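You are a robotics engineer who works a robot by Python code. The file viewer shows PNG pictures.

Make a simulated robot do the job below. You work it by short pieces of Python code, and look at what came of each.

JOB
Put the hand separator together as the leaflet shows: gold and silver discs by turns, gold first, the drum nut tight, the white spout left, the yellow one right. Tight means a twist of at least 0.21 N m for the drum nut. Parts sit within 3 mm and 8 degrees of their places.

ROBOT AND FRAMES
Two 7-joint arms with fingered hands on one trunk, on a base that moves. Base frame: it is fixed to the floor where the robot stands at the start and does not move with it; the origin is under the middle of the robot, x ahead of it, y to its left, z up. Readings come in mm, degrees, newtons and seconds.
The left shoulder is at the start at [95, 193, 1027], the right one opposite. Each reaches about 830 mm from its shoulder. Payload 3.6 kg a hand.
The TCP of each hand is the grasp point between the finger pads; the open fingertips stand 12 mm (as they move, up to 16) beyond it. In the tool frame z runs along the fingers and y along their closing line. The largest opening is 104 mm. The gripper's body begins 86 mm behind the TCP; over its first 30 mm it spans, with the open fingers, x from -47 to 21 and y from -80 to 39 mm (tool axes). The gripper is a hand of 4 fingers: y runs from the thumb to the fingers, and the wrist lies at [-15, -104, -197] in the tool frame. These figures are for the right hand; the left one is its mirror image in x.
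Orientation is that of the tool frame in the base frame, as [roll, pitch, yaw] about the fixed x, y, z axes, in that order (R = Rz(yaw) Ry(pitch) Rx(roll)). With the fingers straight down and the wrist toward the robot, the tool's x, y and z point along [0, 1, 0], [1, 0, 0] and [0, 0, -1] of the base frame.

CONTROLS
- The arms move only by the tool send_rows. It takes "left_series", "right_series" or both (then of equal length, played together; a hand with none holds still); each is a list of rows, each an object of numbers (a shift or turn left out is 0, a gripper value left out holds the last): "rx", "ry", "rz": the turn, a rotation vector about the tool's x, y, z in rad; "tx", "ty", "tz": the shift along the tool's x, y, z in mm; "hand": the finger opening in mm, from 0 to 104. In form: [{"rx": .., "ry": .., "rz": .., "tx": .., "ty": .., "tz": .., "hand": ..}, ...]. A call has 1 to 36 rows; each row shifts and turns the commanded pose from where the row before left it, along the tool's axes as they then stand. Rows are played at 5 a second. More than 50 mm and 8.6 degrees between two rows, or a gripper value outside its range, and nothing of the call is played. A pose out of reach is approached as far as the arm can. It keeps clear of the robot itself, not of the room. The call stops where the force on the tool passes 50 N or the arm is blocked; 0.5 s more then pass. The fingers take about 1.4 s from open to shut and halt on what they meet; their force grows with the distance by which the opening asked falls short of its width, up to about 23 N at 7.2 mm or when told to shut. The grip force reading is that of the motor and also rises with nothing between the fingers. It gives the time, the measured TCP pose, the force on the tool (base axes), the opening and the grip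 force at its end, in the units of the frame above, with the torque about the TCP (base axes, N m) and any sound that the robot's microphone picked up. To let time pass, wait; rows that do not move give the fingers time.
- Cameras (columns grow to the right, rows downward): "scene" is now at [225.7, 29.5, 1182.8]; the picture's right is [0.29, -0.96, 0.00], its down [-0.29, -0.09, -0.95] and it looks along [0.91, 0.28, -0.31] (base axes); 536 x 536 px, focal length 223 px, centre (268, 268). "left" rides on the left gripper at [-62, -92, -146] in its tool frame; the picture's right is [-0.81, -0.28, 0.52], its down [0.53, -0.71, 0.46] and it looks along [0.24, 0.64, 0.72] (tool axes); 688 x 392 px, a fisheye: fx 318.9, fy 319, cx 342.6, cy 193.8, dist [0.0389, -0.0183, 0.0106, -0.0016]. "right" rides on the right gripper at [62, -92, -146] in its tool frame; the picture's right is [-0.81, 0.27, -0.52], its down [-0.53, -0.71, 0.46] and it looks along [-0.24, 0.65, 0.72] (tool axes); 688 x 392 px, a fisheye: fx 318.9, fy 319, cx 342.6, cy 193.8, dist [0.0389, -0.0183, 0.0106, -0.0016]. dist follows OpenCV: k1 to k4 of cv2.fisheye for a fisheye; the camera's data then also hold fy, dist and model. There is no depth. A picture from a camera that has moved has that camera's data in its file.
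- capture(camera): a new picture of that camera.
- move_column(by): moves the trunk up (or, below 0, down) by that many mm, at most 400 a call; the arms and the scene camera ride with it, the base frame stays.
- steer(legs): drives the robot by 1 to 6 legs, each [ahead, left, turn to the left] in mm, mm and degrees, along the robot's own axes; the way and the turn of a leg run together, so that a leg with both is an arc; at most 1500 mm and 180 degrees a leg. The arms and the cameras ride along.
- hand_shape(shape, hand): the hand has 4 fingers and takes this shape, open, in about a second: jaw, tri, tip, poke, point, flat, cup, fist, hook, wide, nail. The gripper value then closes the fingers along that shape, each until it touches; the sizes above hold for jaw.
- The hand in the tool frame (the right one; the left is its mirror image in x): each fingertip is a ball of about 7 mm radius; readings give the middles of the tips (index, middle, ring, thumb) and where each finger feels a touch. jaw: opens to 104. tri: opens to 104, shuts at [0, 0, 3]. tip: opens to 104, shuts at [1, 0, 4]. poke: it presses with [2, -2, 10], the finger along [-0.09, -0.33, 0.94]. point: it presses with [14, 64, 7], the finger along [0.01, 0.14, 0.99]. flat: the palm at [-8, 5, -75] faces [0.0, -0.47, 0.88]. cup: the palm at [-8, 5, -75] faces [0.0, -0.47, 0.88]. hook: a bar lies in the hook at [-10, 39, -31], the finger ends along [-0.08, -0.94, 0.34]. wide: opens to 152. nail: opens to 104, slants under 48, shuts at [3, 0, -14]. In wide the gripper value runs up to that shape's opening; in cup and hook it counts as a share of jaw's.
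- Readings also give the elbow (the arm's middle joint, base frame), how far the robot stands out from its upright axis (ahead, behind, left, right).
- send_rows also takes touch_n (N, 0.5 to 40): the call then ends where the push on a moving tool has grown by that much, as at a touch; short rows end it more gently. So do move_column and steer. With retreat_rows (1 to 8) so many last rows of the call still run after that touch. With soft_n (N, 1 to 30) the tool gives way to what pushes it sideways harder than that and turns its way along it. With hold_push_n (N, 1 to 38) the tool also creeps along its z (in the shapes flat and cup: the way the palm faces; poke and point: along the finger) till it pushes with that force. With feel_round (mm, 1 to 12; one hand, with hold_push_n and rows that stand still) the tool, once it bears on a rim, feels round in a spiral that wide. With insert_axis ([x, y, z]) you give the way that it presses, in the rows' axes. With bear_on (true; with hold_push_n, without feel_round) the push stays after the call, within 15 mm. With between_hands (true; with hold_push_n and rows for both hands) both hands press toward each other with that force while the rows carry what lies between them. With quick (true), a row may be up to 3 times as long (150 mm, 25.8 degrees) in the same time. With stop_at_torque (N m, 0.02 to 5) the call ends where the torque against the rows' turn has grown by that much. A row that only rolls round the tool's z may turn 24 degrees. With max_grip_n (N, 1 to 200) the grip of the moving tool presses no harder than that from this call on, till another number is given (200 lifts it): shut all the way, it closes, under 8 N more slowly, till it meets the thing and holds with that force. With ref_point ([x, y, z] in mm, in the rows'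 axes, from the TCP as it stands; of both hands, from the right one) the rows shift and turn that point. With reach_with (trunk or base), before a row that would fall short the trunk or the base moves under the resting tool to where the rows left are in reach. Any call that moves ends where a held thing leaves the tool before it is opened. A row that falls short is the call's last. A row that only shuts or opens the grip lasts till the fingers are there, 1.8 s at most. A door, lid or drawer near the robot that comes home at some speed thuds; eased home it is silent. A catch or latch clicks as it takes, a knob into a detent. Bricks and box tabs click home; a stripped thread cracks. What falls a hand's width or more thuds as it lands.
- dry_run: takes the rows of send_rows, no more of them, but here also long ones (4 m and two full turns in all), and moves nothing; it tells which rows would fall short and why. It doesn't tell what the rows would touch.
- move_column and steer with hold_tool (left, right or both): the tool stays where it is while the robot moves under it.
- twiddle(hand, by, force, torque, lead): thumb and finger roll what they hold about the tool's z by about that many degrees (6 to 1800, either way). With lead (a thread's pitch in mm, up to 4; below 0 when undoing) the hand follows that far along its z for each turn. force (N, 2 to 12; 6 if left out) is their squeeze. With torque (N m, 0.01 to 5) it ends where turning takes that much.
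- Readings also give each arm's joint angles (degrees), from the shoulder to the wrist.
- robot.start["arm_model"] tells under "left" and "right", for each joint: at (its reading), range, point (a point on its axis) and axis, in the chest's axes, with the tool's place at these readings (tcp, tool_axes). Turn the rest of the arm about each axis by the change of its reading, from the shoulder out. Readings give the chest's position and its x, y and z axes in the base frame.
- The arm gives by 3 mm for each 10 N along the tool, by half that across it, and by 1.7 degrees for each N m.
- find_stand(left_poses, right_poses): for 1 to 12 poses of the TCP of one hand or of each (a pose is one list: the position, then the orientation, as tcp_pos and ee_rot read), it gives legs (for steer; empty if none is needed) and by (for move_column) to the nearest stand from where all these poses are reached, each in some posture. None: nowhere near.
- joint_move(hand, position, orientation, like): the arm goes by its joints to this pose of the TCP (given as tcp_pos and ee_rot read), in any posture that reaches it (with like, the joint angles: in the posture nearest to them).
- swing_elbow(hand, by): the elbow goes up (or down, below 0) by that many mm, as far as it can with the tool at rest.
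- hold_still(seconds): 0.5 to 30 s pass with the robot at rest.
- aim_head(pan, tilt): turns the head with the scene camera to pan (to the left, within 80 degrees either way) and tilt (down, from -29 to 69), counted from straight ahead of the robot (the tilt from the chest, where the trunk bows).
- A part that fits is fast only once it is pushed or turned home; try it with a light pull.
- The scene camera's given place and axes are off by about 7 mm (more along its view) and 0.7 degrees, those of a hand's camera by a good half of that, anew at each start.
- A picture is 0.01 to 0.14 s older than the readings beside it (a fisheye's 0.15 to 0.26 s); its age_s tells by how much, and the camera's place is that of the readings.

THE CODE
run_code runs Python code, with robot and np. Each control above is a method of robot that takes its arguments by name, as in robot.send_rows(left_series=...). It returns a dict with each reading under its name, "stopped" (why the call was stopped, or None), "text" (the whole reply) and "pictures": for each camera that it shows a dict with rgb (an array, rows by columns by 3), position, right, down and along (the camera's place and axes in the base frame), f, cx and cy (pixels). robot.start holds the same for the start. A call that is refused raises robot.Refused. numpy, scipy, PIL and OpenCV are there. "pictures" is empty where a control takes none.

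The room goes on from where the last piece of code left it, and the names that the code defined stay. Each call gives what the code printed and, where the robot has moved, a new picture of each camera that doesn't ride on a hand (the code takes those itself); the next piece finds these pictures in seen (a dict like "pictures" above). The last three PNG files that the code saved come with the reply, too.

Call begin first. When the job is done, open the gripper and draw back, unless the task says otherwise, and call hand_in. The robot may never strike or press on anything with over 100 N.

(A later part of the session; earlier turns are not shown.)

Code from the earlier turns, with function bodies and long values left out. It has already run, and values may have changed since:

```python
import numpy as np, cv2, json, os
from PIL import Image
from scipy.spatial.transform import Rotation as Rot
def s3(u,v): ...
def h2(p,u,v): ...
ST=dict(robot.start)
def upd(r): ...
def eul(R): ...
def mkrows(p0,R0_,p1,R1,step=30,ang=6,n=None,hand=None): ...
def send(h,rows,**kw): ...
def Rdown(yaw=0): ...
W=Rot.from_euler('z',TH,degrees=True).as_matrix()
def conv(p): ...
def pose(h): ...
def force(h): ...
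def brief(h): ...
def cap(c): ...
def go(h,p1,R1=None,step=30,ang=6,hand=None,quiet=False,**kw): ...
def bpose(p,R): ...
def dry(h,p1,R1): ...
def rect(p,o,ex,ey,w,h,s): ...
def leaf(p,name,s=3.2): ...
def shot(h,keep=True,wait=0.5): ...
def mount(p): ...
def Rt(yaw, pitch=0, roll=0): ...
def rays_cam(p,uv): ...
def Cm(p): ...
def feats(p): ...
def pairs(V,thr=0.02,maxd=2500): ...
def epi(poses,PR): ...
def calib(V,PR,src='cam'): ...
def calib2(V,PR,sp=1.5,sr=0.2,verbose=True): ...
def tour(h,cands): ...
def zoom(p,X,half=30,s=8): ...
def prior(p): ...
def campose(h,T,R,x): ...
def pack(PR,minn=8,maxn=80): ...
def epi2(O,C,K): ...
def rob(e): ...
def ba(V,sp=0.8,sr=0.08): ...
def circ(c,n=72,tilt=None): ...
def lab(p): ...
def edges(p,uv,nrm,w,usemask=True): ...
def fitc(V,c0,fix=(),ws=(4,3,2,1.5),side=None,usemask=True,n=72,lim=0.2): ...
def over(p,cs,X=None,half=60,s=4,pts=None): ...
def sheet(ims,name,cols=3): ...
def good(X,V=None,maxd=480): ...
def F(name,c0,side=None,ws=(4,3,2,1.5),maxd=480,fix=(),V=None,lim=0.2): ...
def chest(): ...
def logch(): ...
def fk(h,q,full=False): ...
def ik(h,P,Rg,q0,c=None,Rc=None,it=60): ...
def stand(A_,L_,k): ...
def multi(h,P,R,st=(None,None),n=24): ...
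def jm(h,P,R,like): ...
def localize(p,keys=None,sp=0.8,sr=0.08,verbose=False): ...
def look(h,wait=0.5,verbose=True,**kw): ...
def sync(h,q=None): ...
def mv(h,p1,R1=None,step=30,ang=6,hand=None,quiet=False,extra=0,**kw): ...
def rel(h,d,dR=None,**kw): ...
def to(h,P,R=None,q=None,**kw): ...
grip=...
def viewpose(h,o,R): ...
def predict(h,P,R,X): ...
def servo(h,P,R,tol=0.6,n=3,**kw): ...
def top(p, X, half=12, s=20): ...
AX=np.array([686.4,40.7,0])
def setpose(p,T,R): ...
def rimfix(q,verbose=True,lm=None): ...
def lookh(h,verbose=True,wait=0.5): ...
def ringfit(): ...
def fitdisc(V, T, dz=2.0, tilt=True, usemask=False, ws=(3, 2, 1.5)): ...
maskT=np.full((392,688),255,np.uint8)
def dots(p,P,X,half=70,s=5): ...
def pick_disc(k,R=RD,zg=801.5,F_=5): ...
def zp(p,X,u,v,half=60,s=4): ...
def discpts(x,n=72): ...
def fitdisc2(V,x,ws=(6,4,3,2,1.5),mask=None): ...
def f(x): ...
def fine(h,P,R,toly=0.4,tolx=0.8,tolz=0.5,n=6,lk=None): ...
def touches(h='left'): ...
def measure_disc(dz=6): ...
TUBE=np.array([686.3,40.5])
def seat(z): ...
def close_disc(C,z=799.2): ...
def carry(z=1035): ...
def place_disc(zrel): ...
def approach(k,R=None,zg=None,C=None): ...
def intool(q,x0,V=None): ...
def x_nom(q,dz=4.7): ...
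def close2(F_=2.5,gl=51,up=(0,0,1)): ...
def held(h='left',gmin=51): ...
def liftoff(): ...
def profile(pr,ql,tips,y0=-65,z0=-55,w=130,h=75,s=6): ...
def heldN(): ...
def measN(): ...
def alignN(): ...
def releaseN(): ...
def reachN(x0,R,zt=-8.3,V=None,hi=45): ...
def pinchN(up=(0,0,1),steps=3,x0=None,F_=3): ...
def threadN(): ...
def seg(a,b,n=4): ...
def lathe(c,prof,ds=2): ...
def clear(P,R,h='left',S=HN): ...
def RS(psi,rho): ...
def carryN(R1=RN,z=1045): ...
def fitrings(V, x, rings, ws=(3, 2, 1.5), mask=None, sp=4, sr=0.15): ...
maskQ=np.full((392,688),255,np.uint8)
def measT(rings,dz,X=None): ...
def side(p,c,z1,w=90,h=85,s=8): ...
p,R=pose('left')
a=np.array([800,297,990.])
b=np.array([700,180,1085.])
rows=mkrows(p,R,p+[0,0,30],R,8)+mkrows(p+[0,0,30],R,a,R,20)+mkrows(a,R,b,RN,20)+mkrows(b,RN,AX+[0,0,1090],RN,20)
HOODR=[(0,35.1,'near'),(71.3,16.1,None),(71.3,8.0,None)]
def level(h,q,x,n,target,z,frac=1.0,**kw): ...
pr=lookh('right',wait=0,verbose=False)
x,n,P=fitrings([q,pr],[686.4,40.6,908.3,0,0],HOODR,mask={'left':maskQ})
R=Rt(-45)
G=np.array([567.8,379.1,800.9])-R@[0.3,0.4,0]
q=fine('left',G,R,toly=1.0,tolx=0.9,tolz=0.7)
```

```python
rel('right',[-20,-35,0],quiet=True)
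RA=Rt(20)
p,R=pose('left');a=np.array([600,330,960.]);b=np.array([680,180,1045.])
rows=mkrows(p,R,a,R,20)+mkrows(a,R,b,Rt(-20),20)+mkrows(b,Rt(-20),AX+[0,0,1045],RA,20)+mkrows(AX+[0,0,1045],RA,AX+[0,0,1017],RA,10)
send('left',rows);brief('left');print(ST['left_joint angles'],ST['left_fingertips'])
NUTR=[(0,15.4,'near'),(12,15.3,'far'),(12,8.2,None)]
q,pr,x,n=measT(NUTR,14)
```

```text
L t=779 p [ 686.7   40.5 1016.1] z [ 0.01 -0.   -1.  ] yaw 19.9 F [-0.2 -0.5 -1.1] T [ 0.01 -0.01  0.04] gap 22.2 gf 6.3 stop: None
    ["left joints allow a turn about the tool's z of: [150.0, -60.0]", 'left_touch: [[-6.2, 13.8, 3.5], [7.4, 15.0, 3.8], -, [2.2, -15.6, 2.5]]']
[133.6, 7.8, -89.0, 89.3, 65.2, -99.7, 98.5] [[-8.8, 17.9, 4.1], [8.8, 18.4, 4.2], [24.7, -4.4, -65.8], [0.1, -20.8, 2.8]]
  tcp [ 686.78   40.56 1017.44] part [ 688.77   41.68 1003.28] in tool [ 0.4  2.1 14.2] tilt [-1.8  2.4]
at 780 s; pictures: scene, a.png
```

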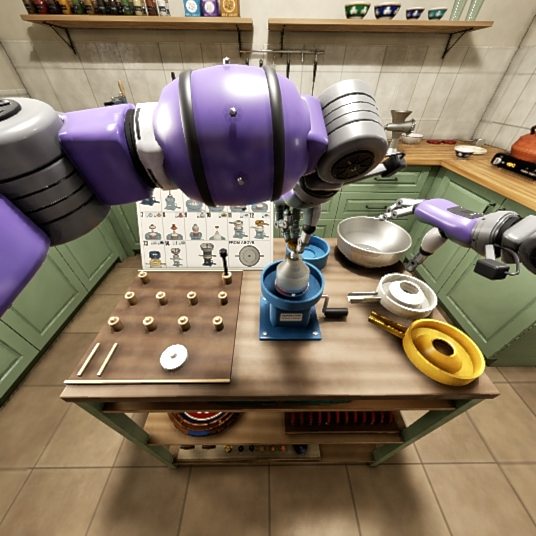

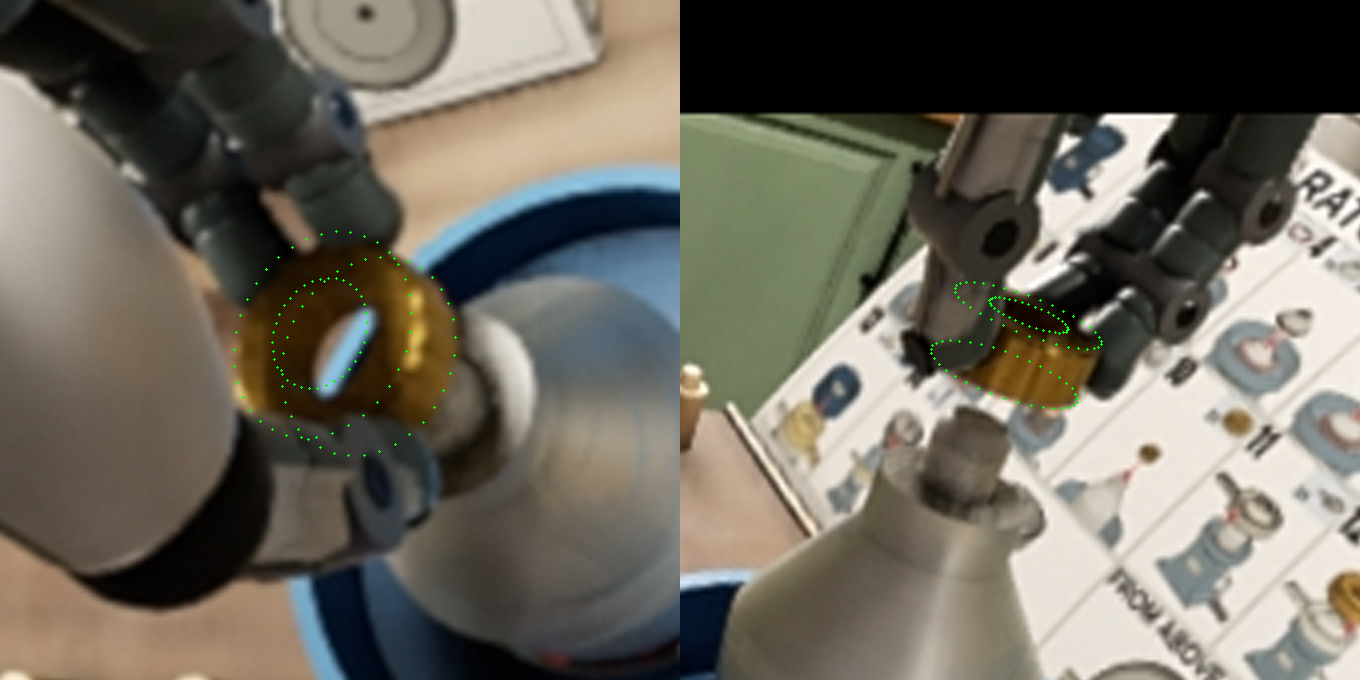

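```python
rel('left',[-1.0,0,-16],step=1.5,touch_n=2)
send('left',[{}]*6,hold_push_n=3,soft_n=1.5);brief('left')
def nutlook(name='a.png'):
    q=lookh('left',verbose=False);pr=lookh('right',wait=0,verbose=False);print('tcp',q['tcp'],q['R'][:,2])
    sheet([zoom(q,[686.4,40.6,992],50,8),side(pr,(686.4,40.6),1020,50,50,16)],name,2);return q,pr
q,pr=nutlook()
```

```text
L t=782 p [ 685.9   39.3 1000.7] z [ 0.01 -0.   -1.  ] yaw 19.9 F [ 1.  -0.6  0.1] T [0.03 0.03 0.02] gap 22.9 gf 6.6 stop: None
    ["left joints allow a turn about the tool's z of: [160.0, -70.0]", 'left_touch: [[-7.1, 14.8, 4.5], [6.3, 14.7, 4.1], -, [1.3, -14.2, 3.4]]']
L t=784 p [685.3  40.8 998.8] z [ 0.01 -0.   -1.  ] yaw 19.9 F [-0.3 -0.   2.1] T [-0.03 -0.    0.02] gap 22.1 gf 9.1 stop: None
    ["left joints allow a turn about the tool's z of: [160.0, -70.0]", 'left_mean force: [0.3, -0.21, 1.71]', 'left_touch: [[-7.0, 13.4, 3.8], [7.0, 14.1, 4.0], -, [0.4, -15.3, 3.1]]']
tcp [684.48  40.13 999.48] [ 0.01 -0.   -1.  ]
at 784 s; pictures: scene, a.png
```

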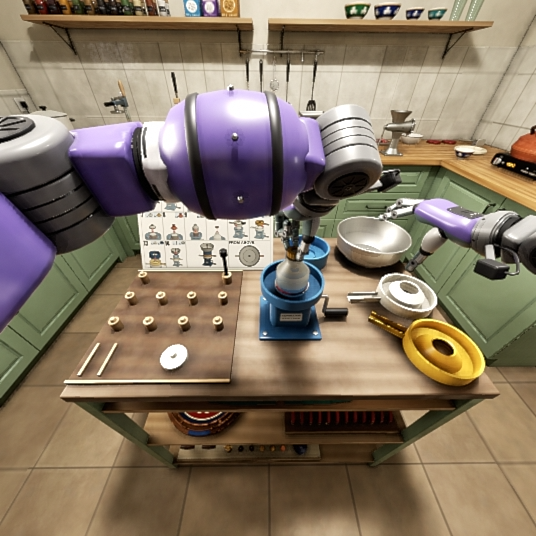

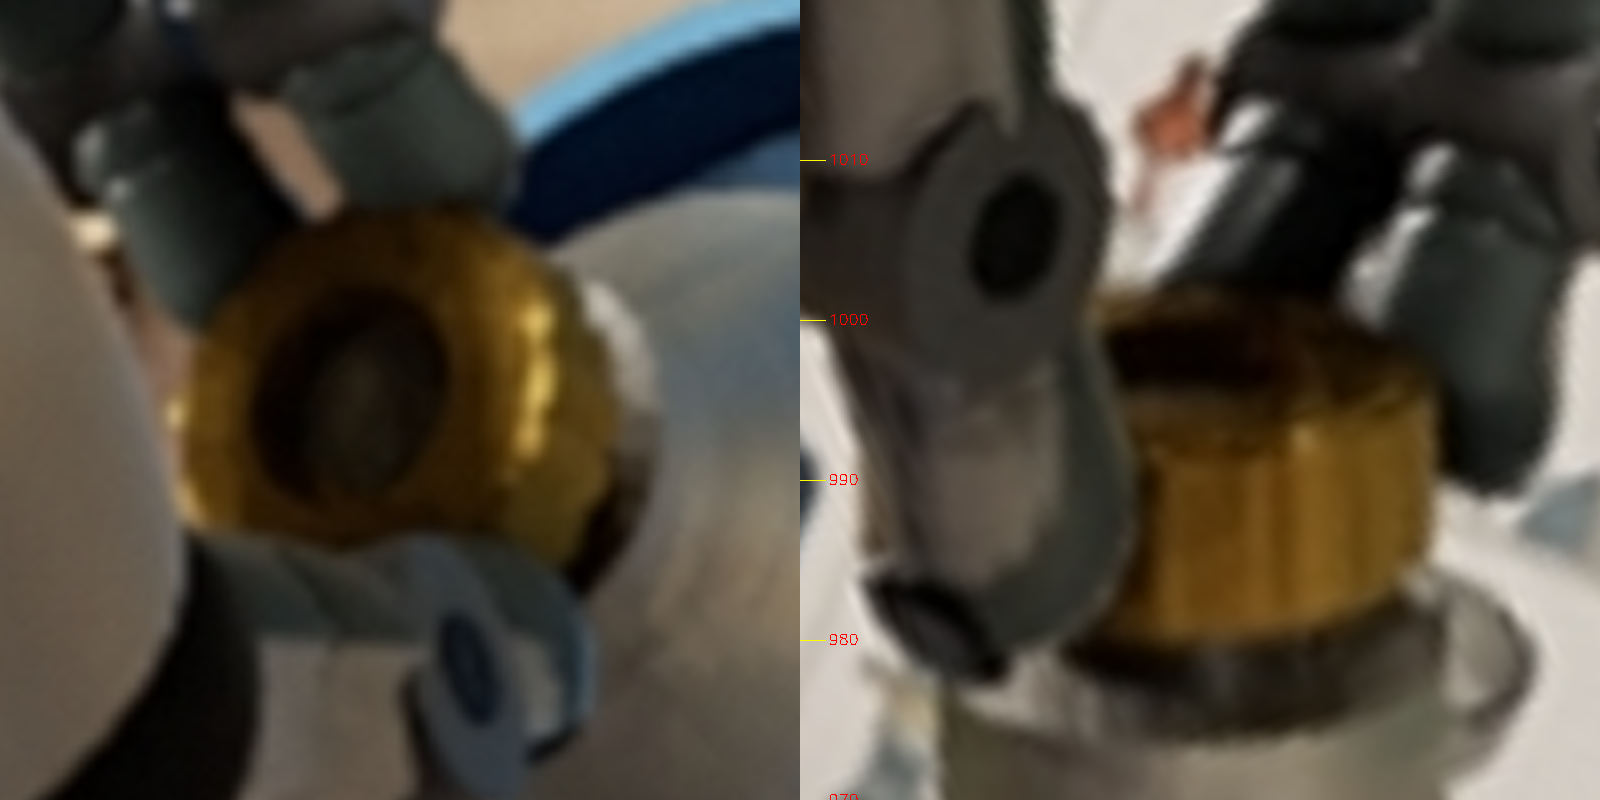

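```python
def yaw(h='left'):
    R=pose(h)[1];return np.degrees(np.arctan2(R[1,1],R[0,1]))
def tq(h='left'): return (W.T@np.array(ST[h+'_ft_torque']))[2]
for i in range(3):
    r=send('left',[{'rz':np.radians(7)}]*6,hold_push_n=2.5,soft_n=3,stop_at_torque=0.15);brief('left')
    if r['stopped']: break
q,pr=nutlook()
```

```text
L t=786 p [685.1  41.1 998.6] z [ 0.01  0.   -1.  ] yaw -22.0 F [ 1.3 -0.7  1.5] T [-0.   -0.04  0.04] gap 22.9 gf 9.0 stop: None
    ["left joints allow a turn about the tool's z of: [120.0, -110.0]", 'left_touch: [[-6.9, 13.9, 4.2], [7.1, 15.2, 3.2], -, [0.9, -14.8, 3.3]]']
L t=788 p [685.3  41.4 998.3] z [ 0.01 -0.   -1.  ] yaw -63.9 F [-0.7  1.7  1.3] T [-0.02  0.04  0.04] gap 23.2 gf 6.4 stop: None
    ["left joints allow a turn about the tool's z of: [70.0, -150.0]", 'left_touch: [[-6.9, 13.1, 3.6], [6.8, 15.0, 4.0], -, [1.8, -15.1, 3.6]]']
L t=789 p [684.4  42.3 997.7] z [ 0.01 -0.   -1.  ] yaw -105.9 F [0.1 0.8 3. ] T [-0.03 -0.01  0.  ] gap 22.7 gf 9.0 stop: None
    ["left joints allow a turn about the tool's z of: [30.0, -190.0]", 'left_touch: [[-6.7, 13.9, 3.5], [6.8, 13.4, 3.9], -, [1.6, -15.3, 3.3]]']
tcp [684.66  41.18 997.86] [ 0.01 -0.   -1.  ]
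at 790 s; pictures: scene, a.png
```

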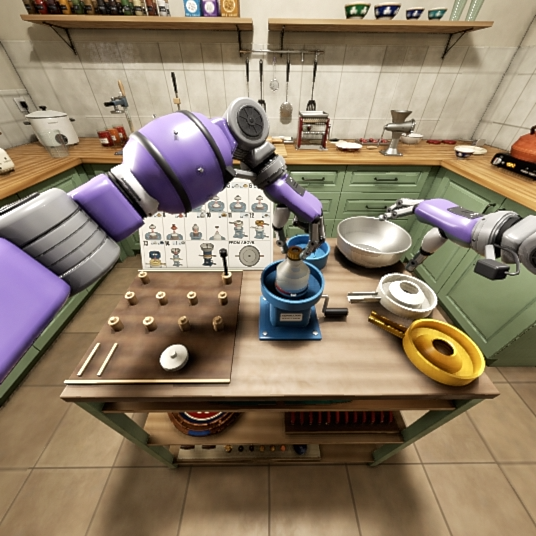

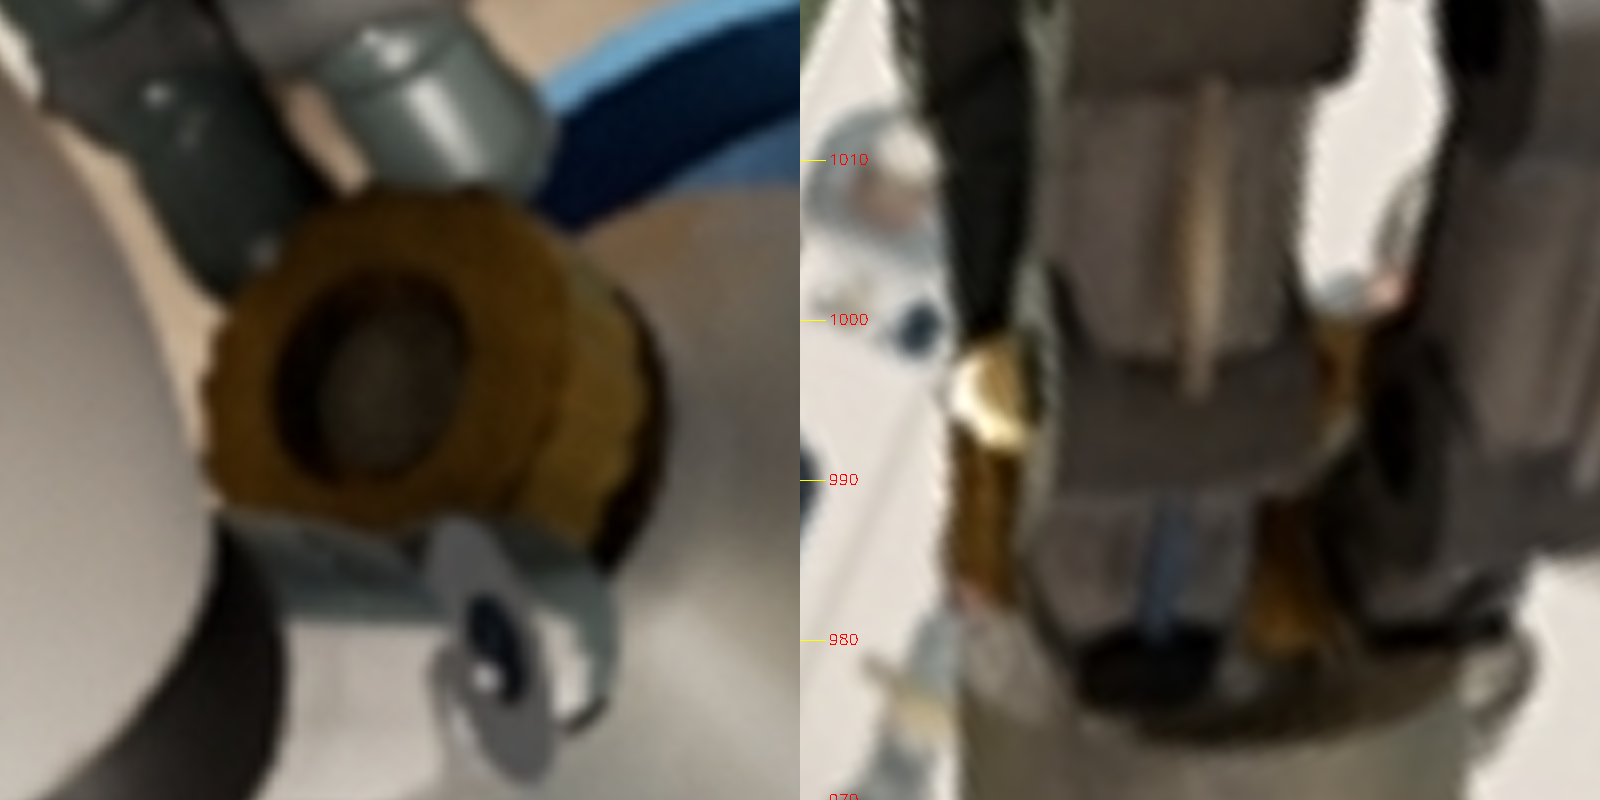

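```python
NAX=np.array([686.0,40.6])
def nutz(V,z0):
    x,n,P=fitrings(V,[686.4,40.6,z0,0,0],NUTR,ws=(3,2,1.5),sp=1.5,sr=0.03,mask={'left':maskT});print('  nut bottom',x[:3],np.degrees(n[:2]).round(1));return x,P
def rewind(z0,y1=20,img=None):
    send('left',[{'hand':g} for g in(34,46)],max_grip_n=9)
    to('left',[NAX[0],NAX[1],z0+13.5],Rt(-40),quiet=True)
    q=lookh('left',verbose=False);pr=lookh('right',wait=0,verbose=False);x,P=nutz([q,pr],z0)
    if img: sheet([dots(p,P,[686.4,40.6,988],40,9) for p in(q,pr)],img,2)
    G=np.array([NAX[0],NAX[1],x[2]+12.0])
    to('left',G,Rt(y1),q=q,quiet=True)
    for i in range(3):
        q=lookh('left',verbose=False);e=G-q['tcp']
        if np.linalg.norm(e[:2])<1.0 and abs(e[2])<1.2: break
        to('left',q['tcp']+0.8*e,Rt(y1),q=q,quiet=True)
    return x[2]
def stroke(F_=10,T_=0.12,n=18,step=7):
    grip('left',35,1);grip('left',10,2,max_grip_n=F_)
    r=send('left',[{'rz':np.radians(step)}]*n,hold_push_n=2.0,soft_n=3,stop_at_torque=T_);brief('left');return r
zn=rewind(984.3,img='a.png');r=stroke()
if not r['stopped']:
    zn=rewind(zn-1,img='b.png');r=stroke()
```

```text
nut bottom [686.1   40.49 985.06] [-0.2  1.3]
L t=804 p [685.4  41.  996. ] z [-0.01  0.   -1.  ] yaw -106.0 F [2.  1.3 2.7] T [ 0.03 -0.01  0.03] gap 23.6 gf 10.1 stop: None
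    ["left joints allow a turn about the tool's z of: [30.0, -190.0]", 'left_touch: [[-7.6, 14.0, 4.5], [6.8, 12.7, 3.5], -, [-1.0, -14.2, 2.4]]']
  nut bottom [686.07  40.53 984.62] [0.3 0.8]
L t=819 p [686.4  40.9 993.9] z [-0.  0. -1.] yaw -106.0 F [0.9 0.5 1.6] T [ 0.01 -0.    0.05] gap 26.8 gf 10.0 stop: None
    ["left joints allow a turn about the tool's z of: [30.0, -190.0]", 'left_touch: [[-8.1, 14.4, 3.8], [4.4, 14.7, 3.8], -, [-1.4, -13.3, 1.5]]']
at 819 s; pictures: scene, a.png, b.png
```

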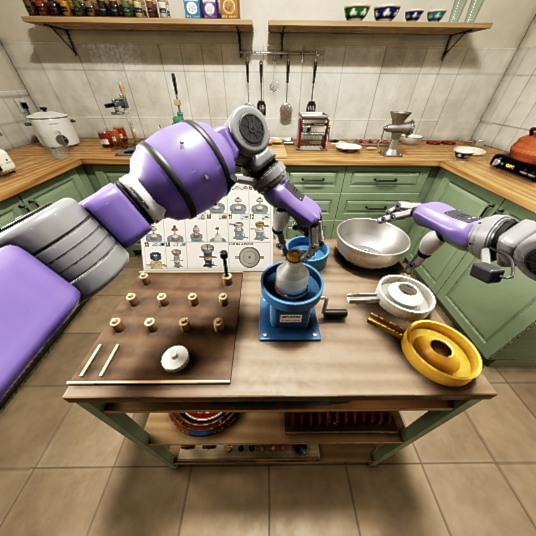

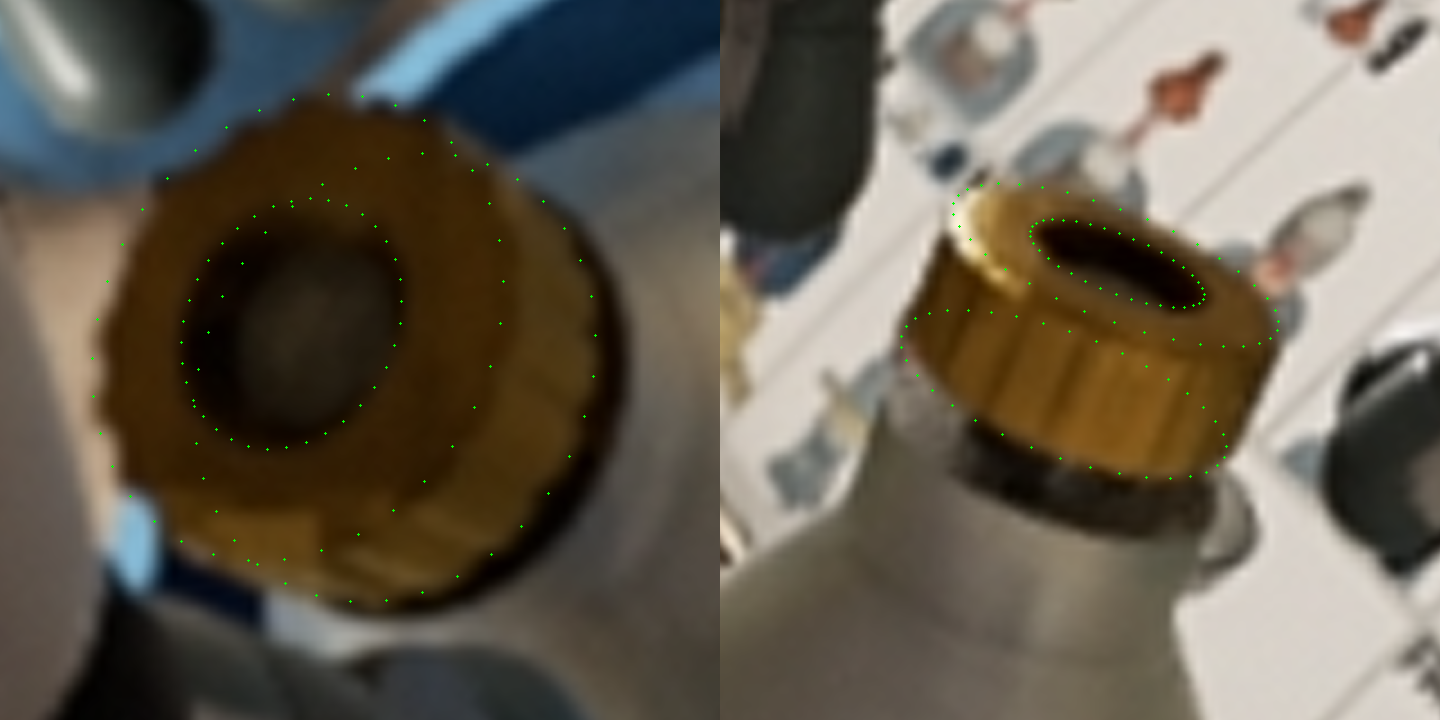

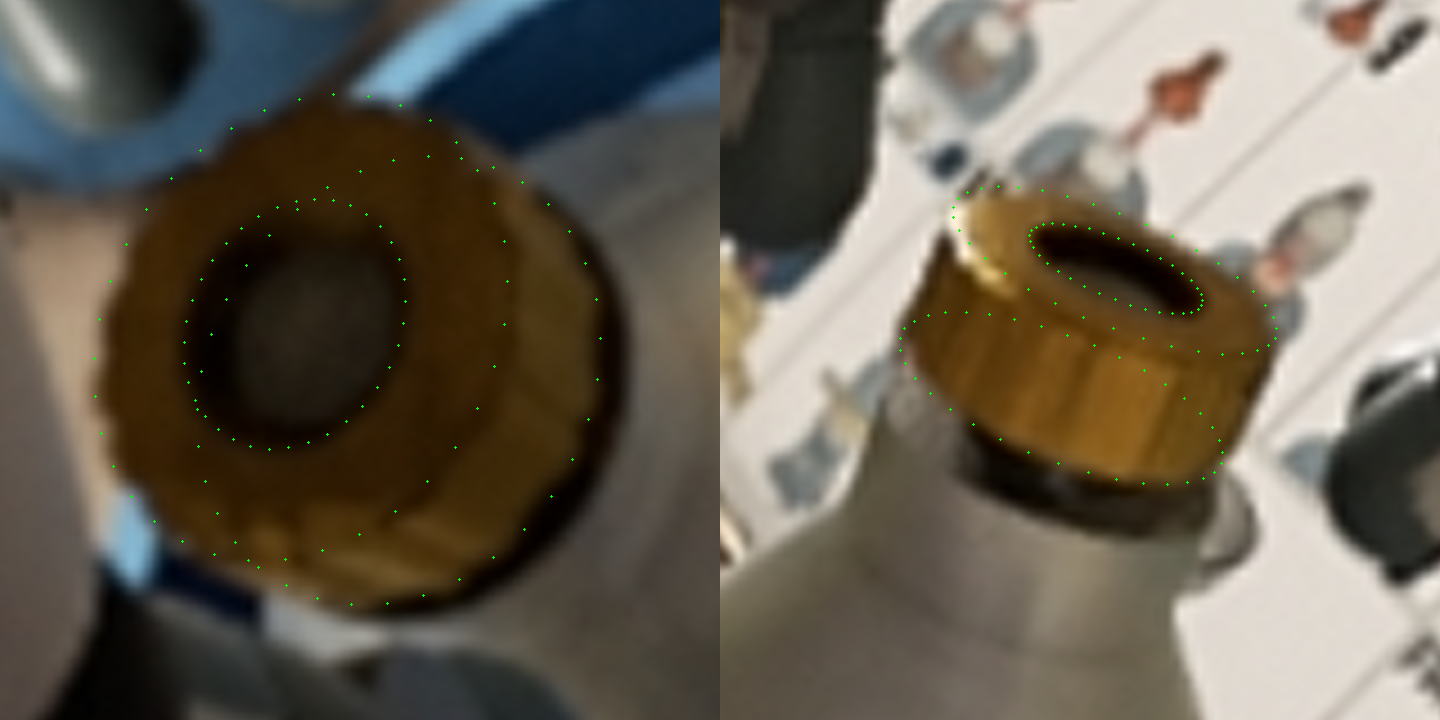

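```python
_b=brief
def brief(h):
    p,R=pose(h)
    print(h[0].upper(),'t=%.0f'%ST['clock'],'p',p.round(1),'yaw %.1f'%yaw(h),'F',force(h).round(1),'T',(W.T@np.array(ST[h+'_ft_torque'])).round(2),'gap',ST[h+'_finger_gap'],'gf',ST[h+'_gripper_force'],'stop:',ST['stopped'],[x for x in ST['text'].split('\n') if any(k in x for k in('_touch','sound','heard','mean','click','crack','thud'))and x.startswith((h,'sound','heard','mic'))],[x for x in ST['text'].split('\n') if not x.startswith(('clock','left','right','trunk travel','robot x','stands out','chest','head pan','stopped'))])
for i in range(5):
    zn=rewind(zn-0.5,img='a.png');r=stroke()
    if r['stopped']: break
```

```text
nut bottom [686.34  40.65 983.93] [-0.   1.1]
L t=834 p [684.9  41.3 994.7] yaw -106.0 F [-2.2  0.1  2.3] T [ 0.02 -0.01  0.05] gap 22.4 gf 9.9 stop: None ['left_touch: [[-7.6, 11.5, 3.5], [8.1, 14.0, 3.5], -, [1.0, -15.3, 2.8]]'] []
  nut bottom [686.46  40.74 983.35] [1.  0.7]
L t=849 p [686.5  40.9 993.5] yaw -106.2 F [-1.1 -1.   0.7] T [-0.02 -0.04  0.02] gap 25.3 gf 9.7 stop: None ['left_touch: [[-7.1, 13.3, 2.7], [8.1, 13.1, 3.0], -, [1.5, -16.1, 2.9]]'] []
  nut bottom [686.49  40.7  982.83] [0.9 0.7]
L t=863 p [686.5  41.6 992.9] yaw -106.3 F [2.4 0.7 2.6] T [-0.01 -0.04  0.04] gap 26.7 gf 9.7 stop: None ['left_touch: [[-7.4, 14.8, 3.5], [6.5, 14.1, 2.7], -, [-0.7, -14.1, 3.0]]'] []
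  nut bottom [686.1   40.34 982.59] [1.5 1.1]
L t=878 p [686.4  41.7 993. ] yaw -106.2 F [2.  0.2 1.9] T [-0.03 -0.02  0.02] gap 24.2 gf 9.3 stop: None ['left_touch: [[-8.8, 15.4, 4.1], [6.4, 14.3, 3.3], -, [-0.2, -14.3, 2.8]]'] []
  nut bottom [685.81  40.35 982.21] [2.  0.9]
L t=892 p [687.4  42.1 991.8] yaw -106.1 F [-2.3  1.9  2.8] T [0.02 0.   0.04] gap 23.9 gf 9.8 stop: None ['left_touch: [[-5.3, 14.6, 4.0], [8.0, 14.9, 4.6], -, [2.1, -13.6, 2.7]]'] []
at 892 s; pictures: scene, a.png
```

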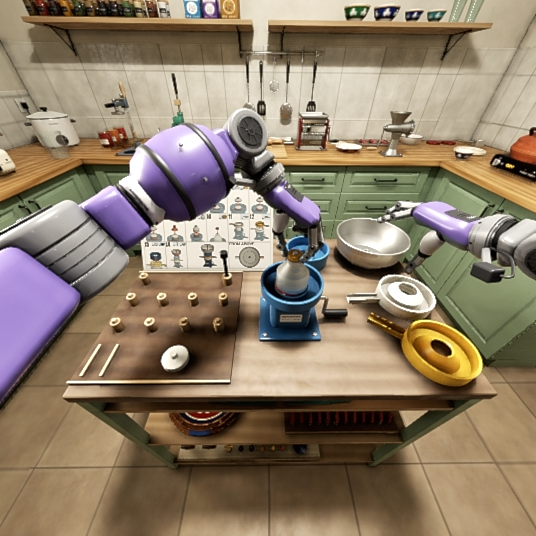

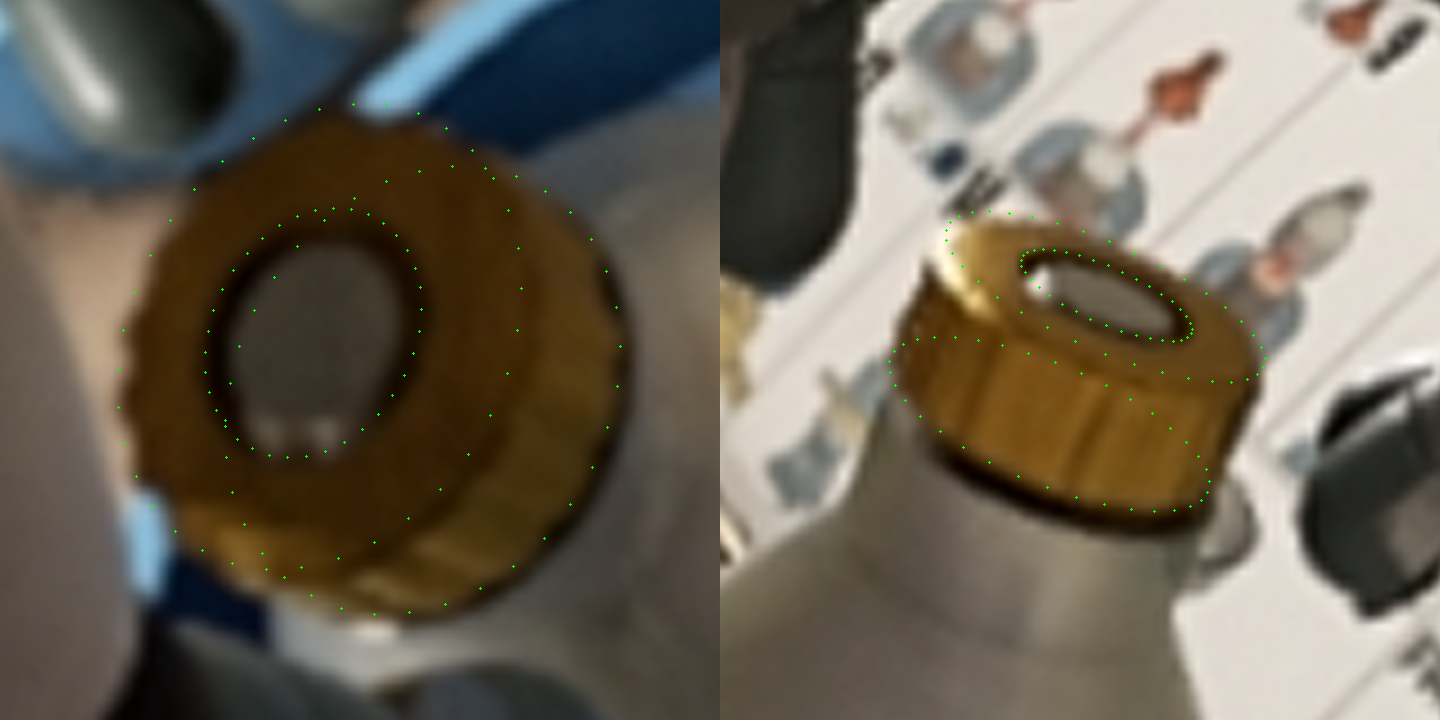

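```python
for i in range(5):
    zn=rewind(zn-0.5,img='a.png');r=stroke(F_=12,T_=0.10,step=6,n=21)
    if r['stopped']: break
```

```text
nut bottom [685.58  39.79 981.65] [1.1 2. ]
L t=907 p [686.8  41.2 991.5] yaw -106.4 F [-0.8  1.   0.9] T [ 0.01 -0.02  0.03] gap 22.0 gf 7.8 stop: None ['left_touch: [[-5.9, 14.0, 2.6], [6.4, 13.2, 3.7], -, [-0.2, -14.5, 3.0]]'] []
  nut bottom [687.25  40.87 980.14] [ 1.2 -2.3]
L t=923 p [686.4  41.3 991.4] yaw -106.1 F [1.4 0.7 1.9] T [-0.02  0.01  0.06] gap 26.0 gf 12.3 stop: None ['left_touch: [[-6.6, 15.0, 3.3], [5.0, 13.9, 2.8], -, [-0.9, -13.5, 2.1]]'] []
  nut bottom [685.55  40.15 980.07] [-1.2 -0.5]
L t=938 p [688.   41.6 991.1] yaw -106.2 F [1.5 0.9 2.1] T [ 0.   -0.03  0.04] gap 24.3 gf 12.2 stop: None ['left_touch: [[-7.6, 15.0, 4.1], [5.3, 15.6, 3.9], -, [-1.1, -13.7, 2.0]]'] []
  nut bottom [685.48  40.33 979.66] [-0.1  0. ]
L t=952 p [686.4  40.  992. ] yaw -24.3 F [-1.9 -1.2  0.2] T [-0.01 -0.05  0.08] gap 21.8 gf 12.1 stop: stopped in row 8 (left hand): the torque grew by the amount asked; the commanded pose is now the measured one ['left_touch: [[-7.4, 12.6, 3.0], [4.8, 16.3, 10.8], -, [-1.7, -12.9, 1.8]]'] []
at 952 s; pictures: scene, a.png
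```

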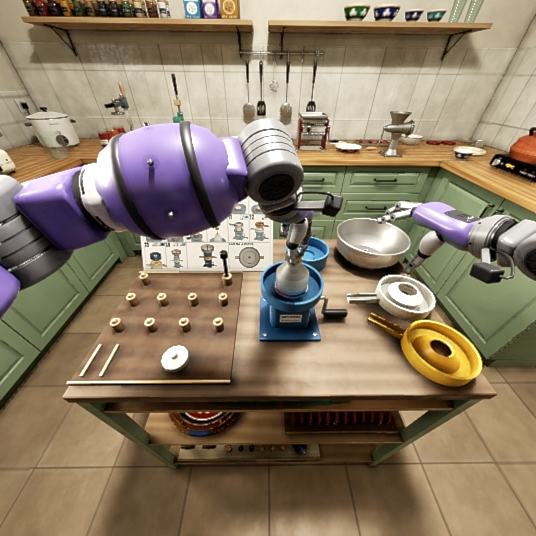

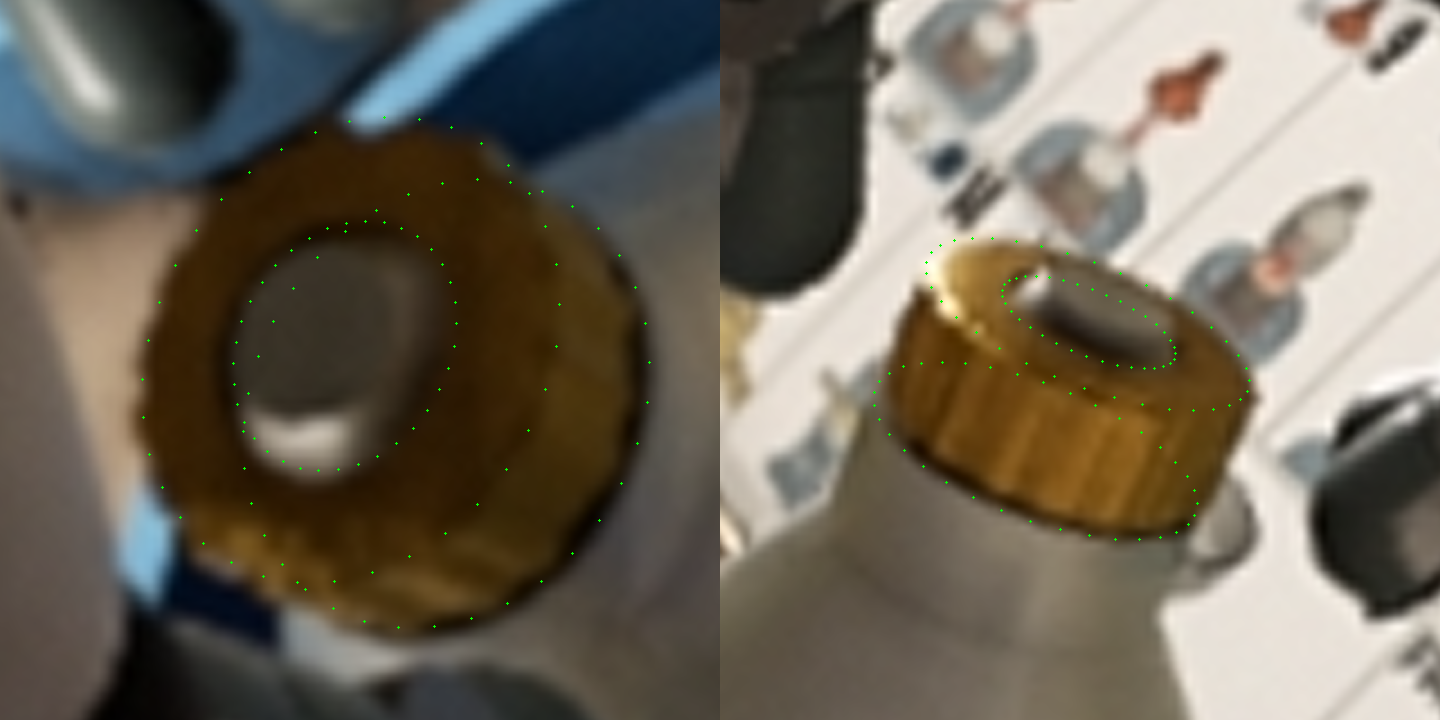

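```python
send('left',[{'hand':g} for g in(34,46)],max_grip_n=9)
G=np.array([NAX[0]+0.3,NAX[1],993.6]);to('left',G,Rt(-20),quiet=True)
q=fine('left',G,Rt(-20),toly=0.8,tolx=0.8,tolz=0.7,lk=lambda:lookh('left',verbose=False))
def mtq(k=6):
    v=[];F_=[]
    for i in range(k): upd(robot.send_rows(left_series=[{}]));v.append(tq());F_.append(force('left'))
    return np.mean(v),np.mean(F_,0)
T0,F0=mtq(10);print('zero',T0,F0)
pr0=lookh('right',wait=0,verbose=False)
grip('left',35,1);grip('left',0,2,max_grip_n=200);brief('left');print(mtq())
LOG=[]
for i in range(14):
    r=send('left',[{'rz':np.radians(1.5)}]*2,stop_at_torque=0.2);t,F_=mtq(4);LOG.append((yaw(),t));print('yaw %.1f T %.3f'%(yaw(),t),F_.round(1),ST['left_gripper_force'],touches(),r['stopped'])
    if t-T0>0.27 or r['stopped']: break
q,pr=nutlook();sheet([pr0['rgb'],pr['rgb']],'b.png',2)
```

```text
fine 0 err tool [ 0.17  0.72 -1.02] ang 0.18 730
  fine 1 err tool [ 0.24  0.69 -0.06] ang 0.20 666
zero -0.0009999999999999996 [-0.07 -0.09 -0.22]
L t=961 p [686.2  41.1 993.6] yaw -19.9 F [-1.  -0.  -0.4] T [0.01 0.01 0.02] gap 21.5 gf 23.0 stop: None ['left_mean force: [-0.16, -0.1, 0.3]', 'left_touch: [[-7.2, 14.0, 4.0], [6.4, 14.8, 4.1], -, [1.6, -13.8, 3.6]]'] []
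(np.float64(0.03666666666666667), array([-0.93,  0.1 ,  0.13]))
yaw -23.0 T 0.062 [-1.3  0.6  0.4] 22.6 ['left_touch: [[-6.7, 13.9, 3.3], [6.9, 15.1, 4.7], -, [0.7, -13.5, 2.6]]'] None
yaw -25.7 T 0.070 [-0.9  1.8 -0.3] 23.0 ['left_touch: [[-6.8, 14.1, 4.1], [7.6, 15.3, 3.9], -, [1.2, -13.4, 3.0]]'] None
yaw -28.9 T 0.070 [-1.5  0.8  0. ] 23.4 ['left_touch: [[-6.8, 13.0, 3.6], [7.9, 14.6, 3.5], -, [1.7, -14.1, 3.3]]'] None
yaw -31.9 T 0.077 [-0.8  0.3  0.3] 22.7 ['left_touch: [[-6.0, 14.1, 2.8], [7.6, 15.1, 3.7], -, [2.3, -14.2, 3.1]]'] None
yaw -34.9 T 0.070 [-0.8  0.   0.1] 22.7 ['left_touch: [[-5.5, 14.0, 2.8], [8.0, 13.6, 3.6], -, [2.4, -14.2, 3.1]]'] None
yaw -37.8 T 0.090 [-2.2  0.6 -0.1] 23.3 ['left_touch: [[-7.2, 12.6, 2.8], [7.4, 13.8, 4.3], -, [1.9, -15.4, 2.8]]'] None
yaw -40.6 T 0.095 [-1.2  0.2 -0.1] 22.8 ['left_touch: [[-6.1, 12.7, 2.5], [8.3, 13.7, 4.2], -, [1.0, -14.5, 2.6]]'] None
yaw -43.7 T 0.095 [-2.8  1.4 -0.8] 23.0 ['left_touch: [[-7.2, 13.0, 2.4], [7.5, 13.3, 3.4], -, [1.5, -14.9, 2.9]]'] None
yaw -46.7 T 0.092 [-1.9  0.  -2.6] 22.9 ['left_touch: [[-7.6, 12.4, 3.2], [8.5, 14.0, 3.3], -, [1.1, -15.9, 3.6]]'] None
yaw -49.6 T 0.105 [-1.9  0.3 -3.4] 23.1 ['left_touch: [[-7.3, 11.8, 3.5], [7.6, 14.1, 2.7], -, [1.1, -15.3, 3.1]]'] None
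yaw -52.8 T 0.100 [-1.1 -0.  -1.2] 22.9 ['left_touch: [[-6.4, 12.3, 3.3], [7.0, 14.1, 3.2], -, [1.1, -14.5, 3.1]]'] None
yaw -55.7 T 0.138 [-1.   0.9 -2.3] 22.4 ['left_touch: [[-5.7, 13.2, 4.2], [6.5, 13.4, 2.8], -, [1.5, -14.9, 3.3]]'] None
yaw -58.4 T 0.153 [-3.3  1.2 -2.7] 22.9 ['left_touch: [[-5.3, 13.1, 2.9], [7.6, 13.5, 2.3], -, [1.3, -14.5, 2.9]]'] None
yaw -61.5 T 0.165 [-1.8  0.5 -1.2] 22.8 ['left_touch: [[-7.7, 13.5, 3.3], [6.0, 13.8, 2.7], -, [1.8, -14.4, 3.2]]'] None
tcp [684.94  40.64 993.63] [-0.  0. -1.]
at 991 s; pictures: scene, a.png, b.png
```

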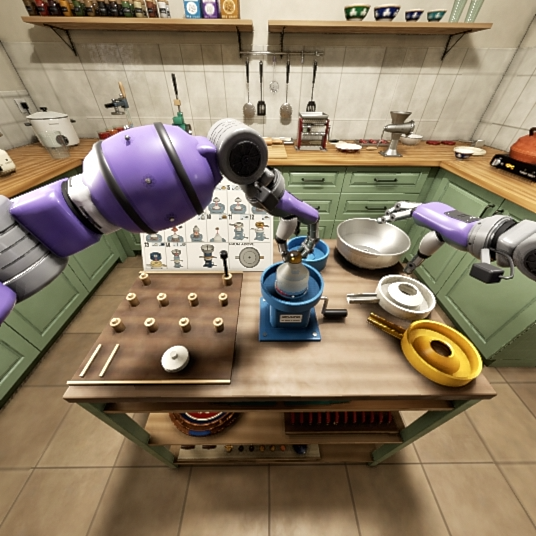

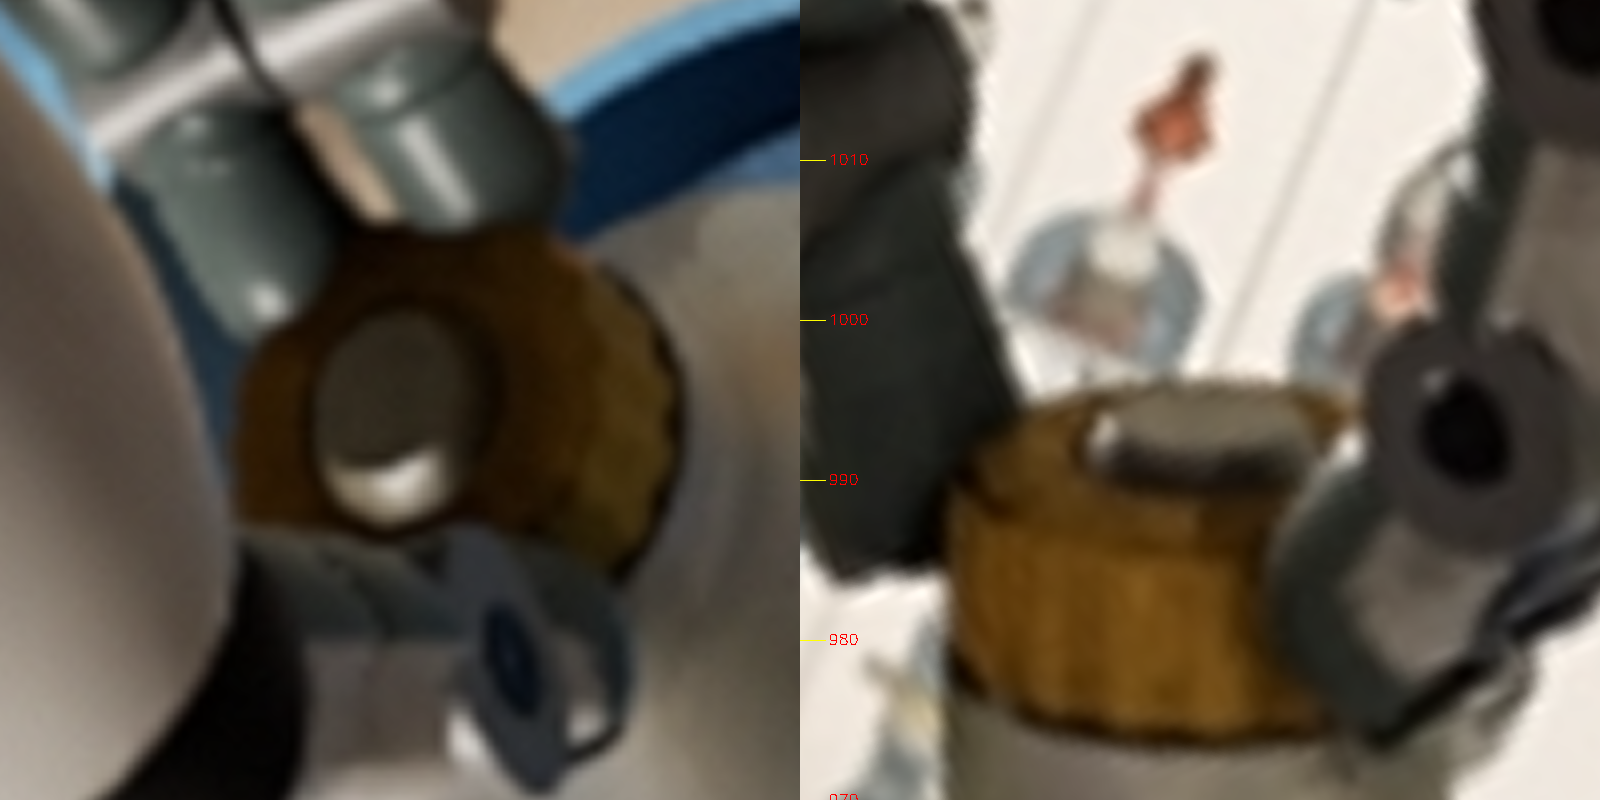

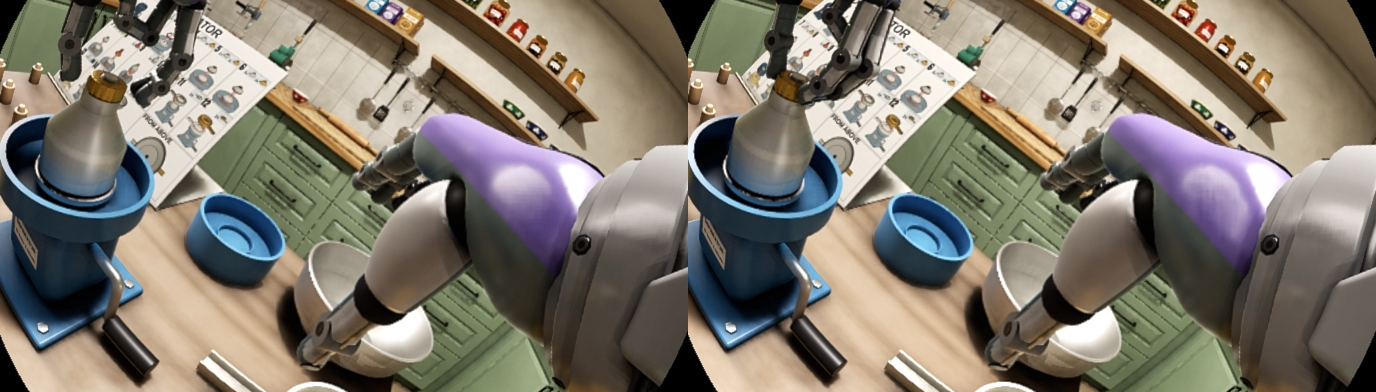

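```python
send('left',[{'tz':0.6}])
for i in range(16):
    r=send('left',[{'rz':np.radians(1.5)}]*2,stop_at_torque=0.2);t,F_=mtq(4);LOG.append((yaw(),t));print('yaw %.1f T %.3f'%(yaw(),t),F_.round(1),ST['left_gripper_force'],touches(),r['stopped'],[x for x in r['text'].split('\n') if not x.startswith(('clock','left','right','trunk travel','robot x','stands out','chest','head pan','stopped'))])
    if t-T0>0.28 or r['stopped'] or yaw()<-108: break
print(mtq(10))
```

```text
yaw -64.3 T 0.180 [-1.4  1.3 -0.3] 22.7 ['left_touch: [[-7.5, 13.1, 2.3], [6.8, 13.6, 3.4], -, [0.6, -15.0, 3.0]]'] None []
yaw -67.6 T 0.178 [-0.5  0.4  1.9] 23.5 ['left_touch: [[-7.6, 13.2, 3.1], [7.0, 13.8, 3.0], -, [0.8, -15.4, 2.8]]'] None []
yaw -70.4 T 0.203 [-0.  -0.1  0.3] 23.0 ['left_touch: [[-7.3, 12.5, 3.1], [7.7, 13.3, 2.9], -, [0.5, -15.2, 3.6]]'] None []
yaw -73.4 T 0.210 [-2.4  0.5 -0.2] 23.2 ['left_touch: [[-7.1, 12.2, 2.8], [6.9, 13.9, 3.0], -, [-0.5, -15.4, 3.0]]'] None []
yaw -76.5 T 0.253 [-2.9  0.2  0.9] 23.0 ['left_touch: [[-6.2, 13.3, 3.2], [7.2, 14.3, 3.2], -, [1.0, -15.1, 3.7]]'] None []
yaw -79.1 T 0.275 [-2.   0.3  2.3] 22.5 ['left_touch: [[-7.0, 13.0, 2.5], [6.9, 14.1, 2.6], -, [1.2, -14.2, 2.9]]'] None []
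yaw -82.5 T 0.273 [-1.1  2.1  0.9] 22.8 ['left_touch: [[-7.2, 13.5, 2.4], [7.0, 13.8, 3.0], -, [2.2, -14.9, 3.5]]'] None []
yaw -85.5 T 0.300 [-1.1  3.2  0.3] 23.0 ['left_touch: [[-6.8, 12.9, 2.5], [6.9, 14.4, 2.3], -, [1.9, -15.1, 2.9]]'] None []
(np.float64(0.3), array([-1.15,  2.29,  0.44]))
at 1010 s; pictures: scene
```

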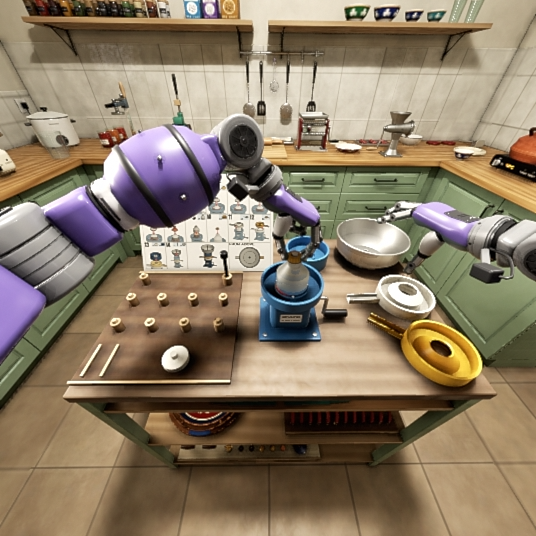

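```python
send('left',[{'hand':g} for g in(34,50)]+[{}],max_grip_n=12);brief('left')
rel('left',[0,0,50],step=12,quiet=True)
to('left',[690,150,1045],Rt(-40),quiet=True);NV=[shot('left',False)]
to('left',[700,260,1040],Rt(-30,20),quiet=True);NV.append(shot('left',False))
for P_,R in [([740,-330,1010],Rt(0,10)),([640,-360,980],Rt(10,0)),([600,-380,980],Rt(45,0)),([760,-340,990],Rt(45,0)),([850,-250,1020],Rt(10,15)),([850,-150,1010],Rt(-10,10)),([760,-260,960],Rt(-20,10))]:
    d=dry('right',P_,R)
    if not d[0].startswith('every'): print('skip',P_,d[0]); continue
    to('right',P_,R,quiet=True);NV.append(shot('right',False));print(ST['right_joint angles'],(W.T@ST['right_elbow']).round(0))
sheet([p['rgb'] for p in NV[1:]],'a.png',2)
```

```text
L t=1012 p [685.6  41.2 993.3] yaw -86.0 F [ 0.6 -0.6 -0.2] T [ 0.01 -0.01 -0.01] gap 48.7 gf 0.2 stop: None ['left_mean force: [-0.43, 0.49, 0.14]'] []
[84.1, 61.0, -23.9, 87.7, 61.3, -74.0, 8.9] [ 349. -366. 1050.]
[65.4, 78.7, -15.4, 94.8, 83.0, -72.9, -2.2] [ 264. -398. 1085.]
[67.2, 76.2, -11.9, 79.5, 102.7, -88.0, -48.7] [ 274. -397. 1077.]
[113.8, 41.4, -31.7, 29.3, 72.9, -92.7, -63.4] [ 450. -292. 1120.]
[99.9, 40.7, -31.6, 64.8, 56.8, -67.5, -4.7] [ 443. -287. 1057.]
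[101.8, 30.9, -41.3, 75.4, 33.3, -81.4, 32.8] [ 472. -240. 1054.]
[84.6, 52.1, -34.7, 96.8, 35.7, -82.0, 42.8] [ 383. -333. 1020.]
at 1033 s; pictures: scene, a.png
```

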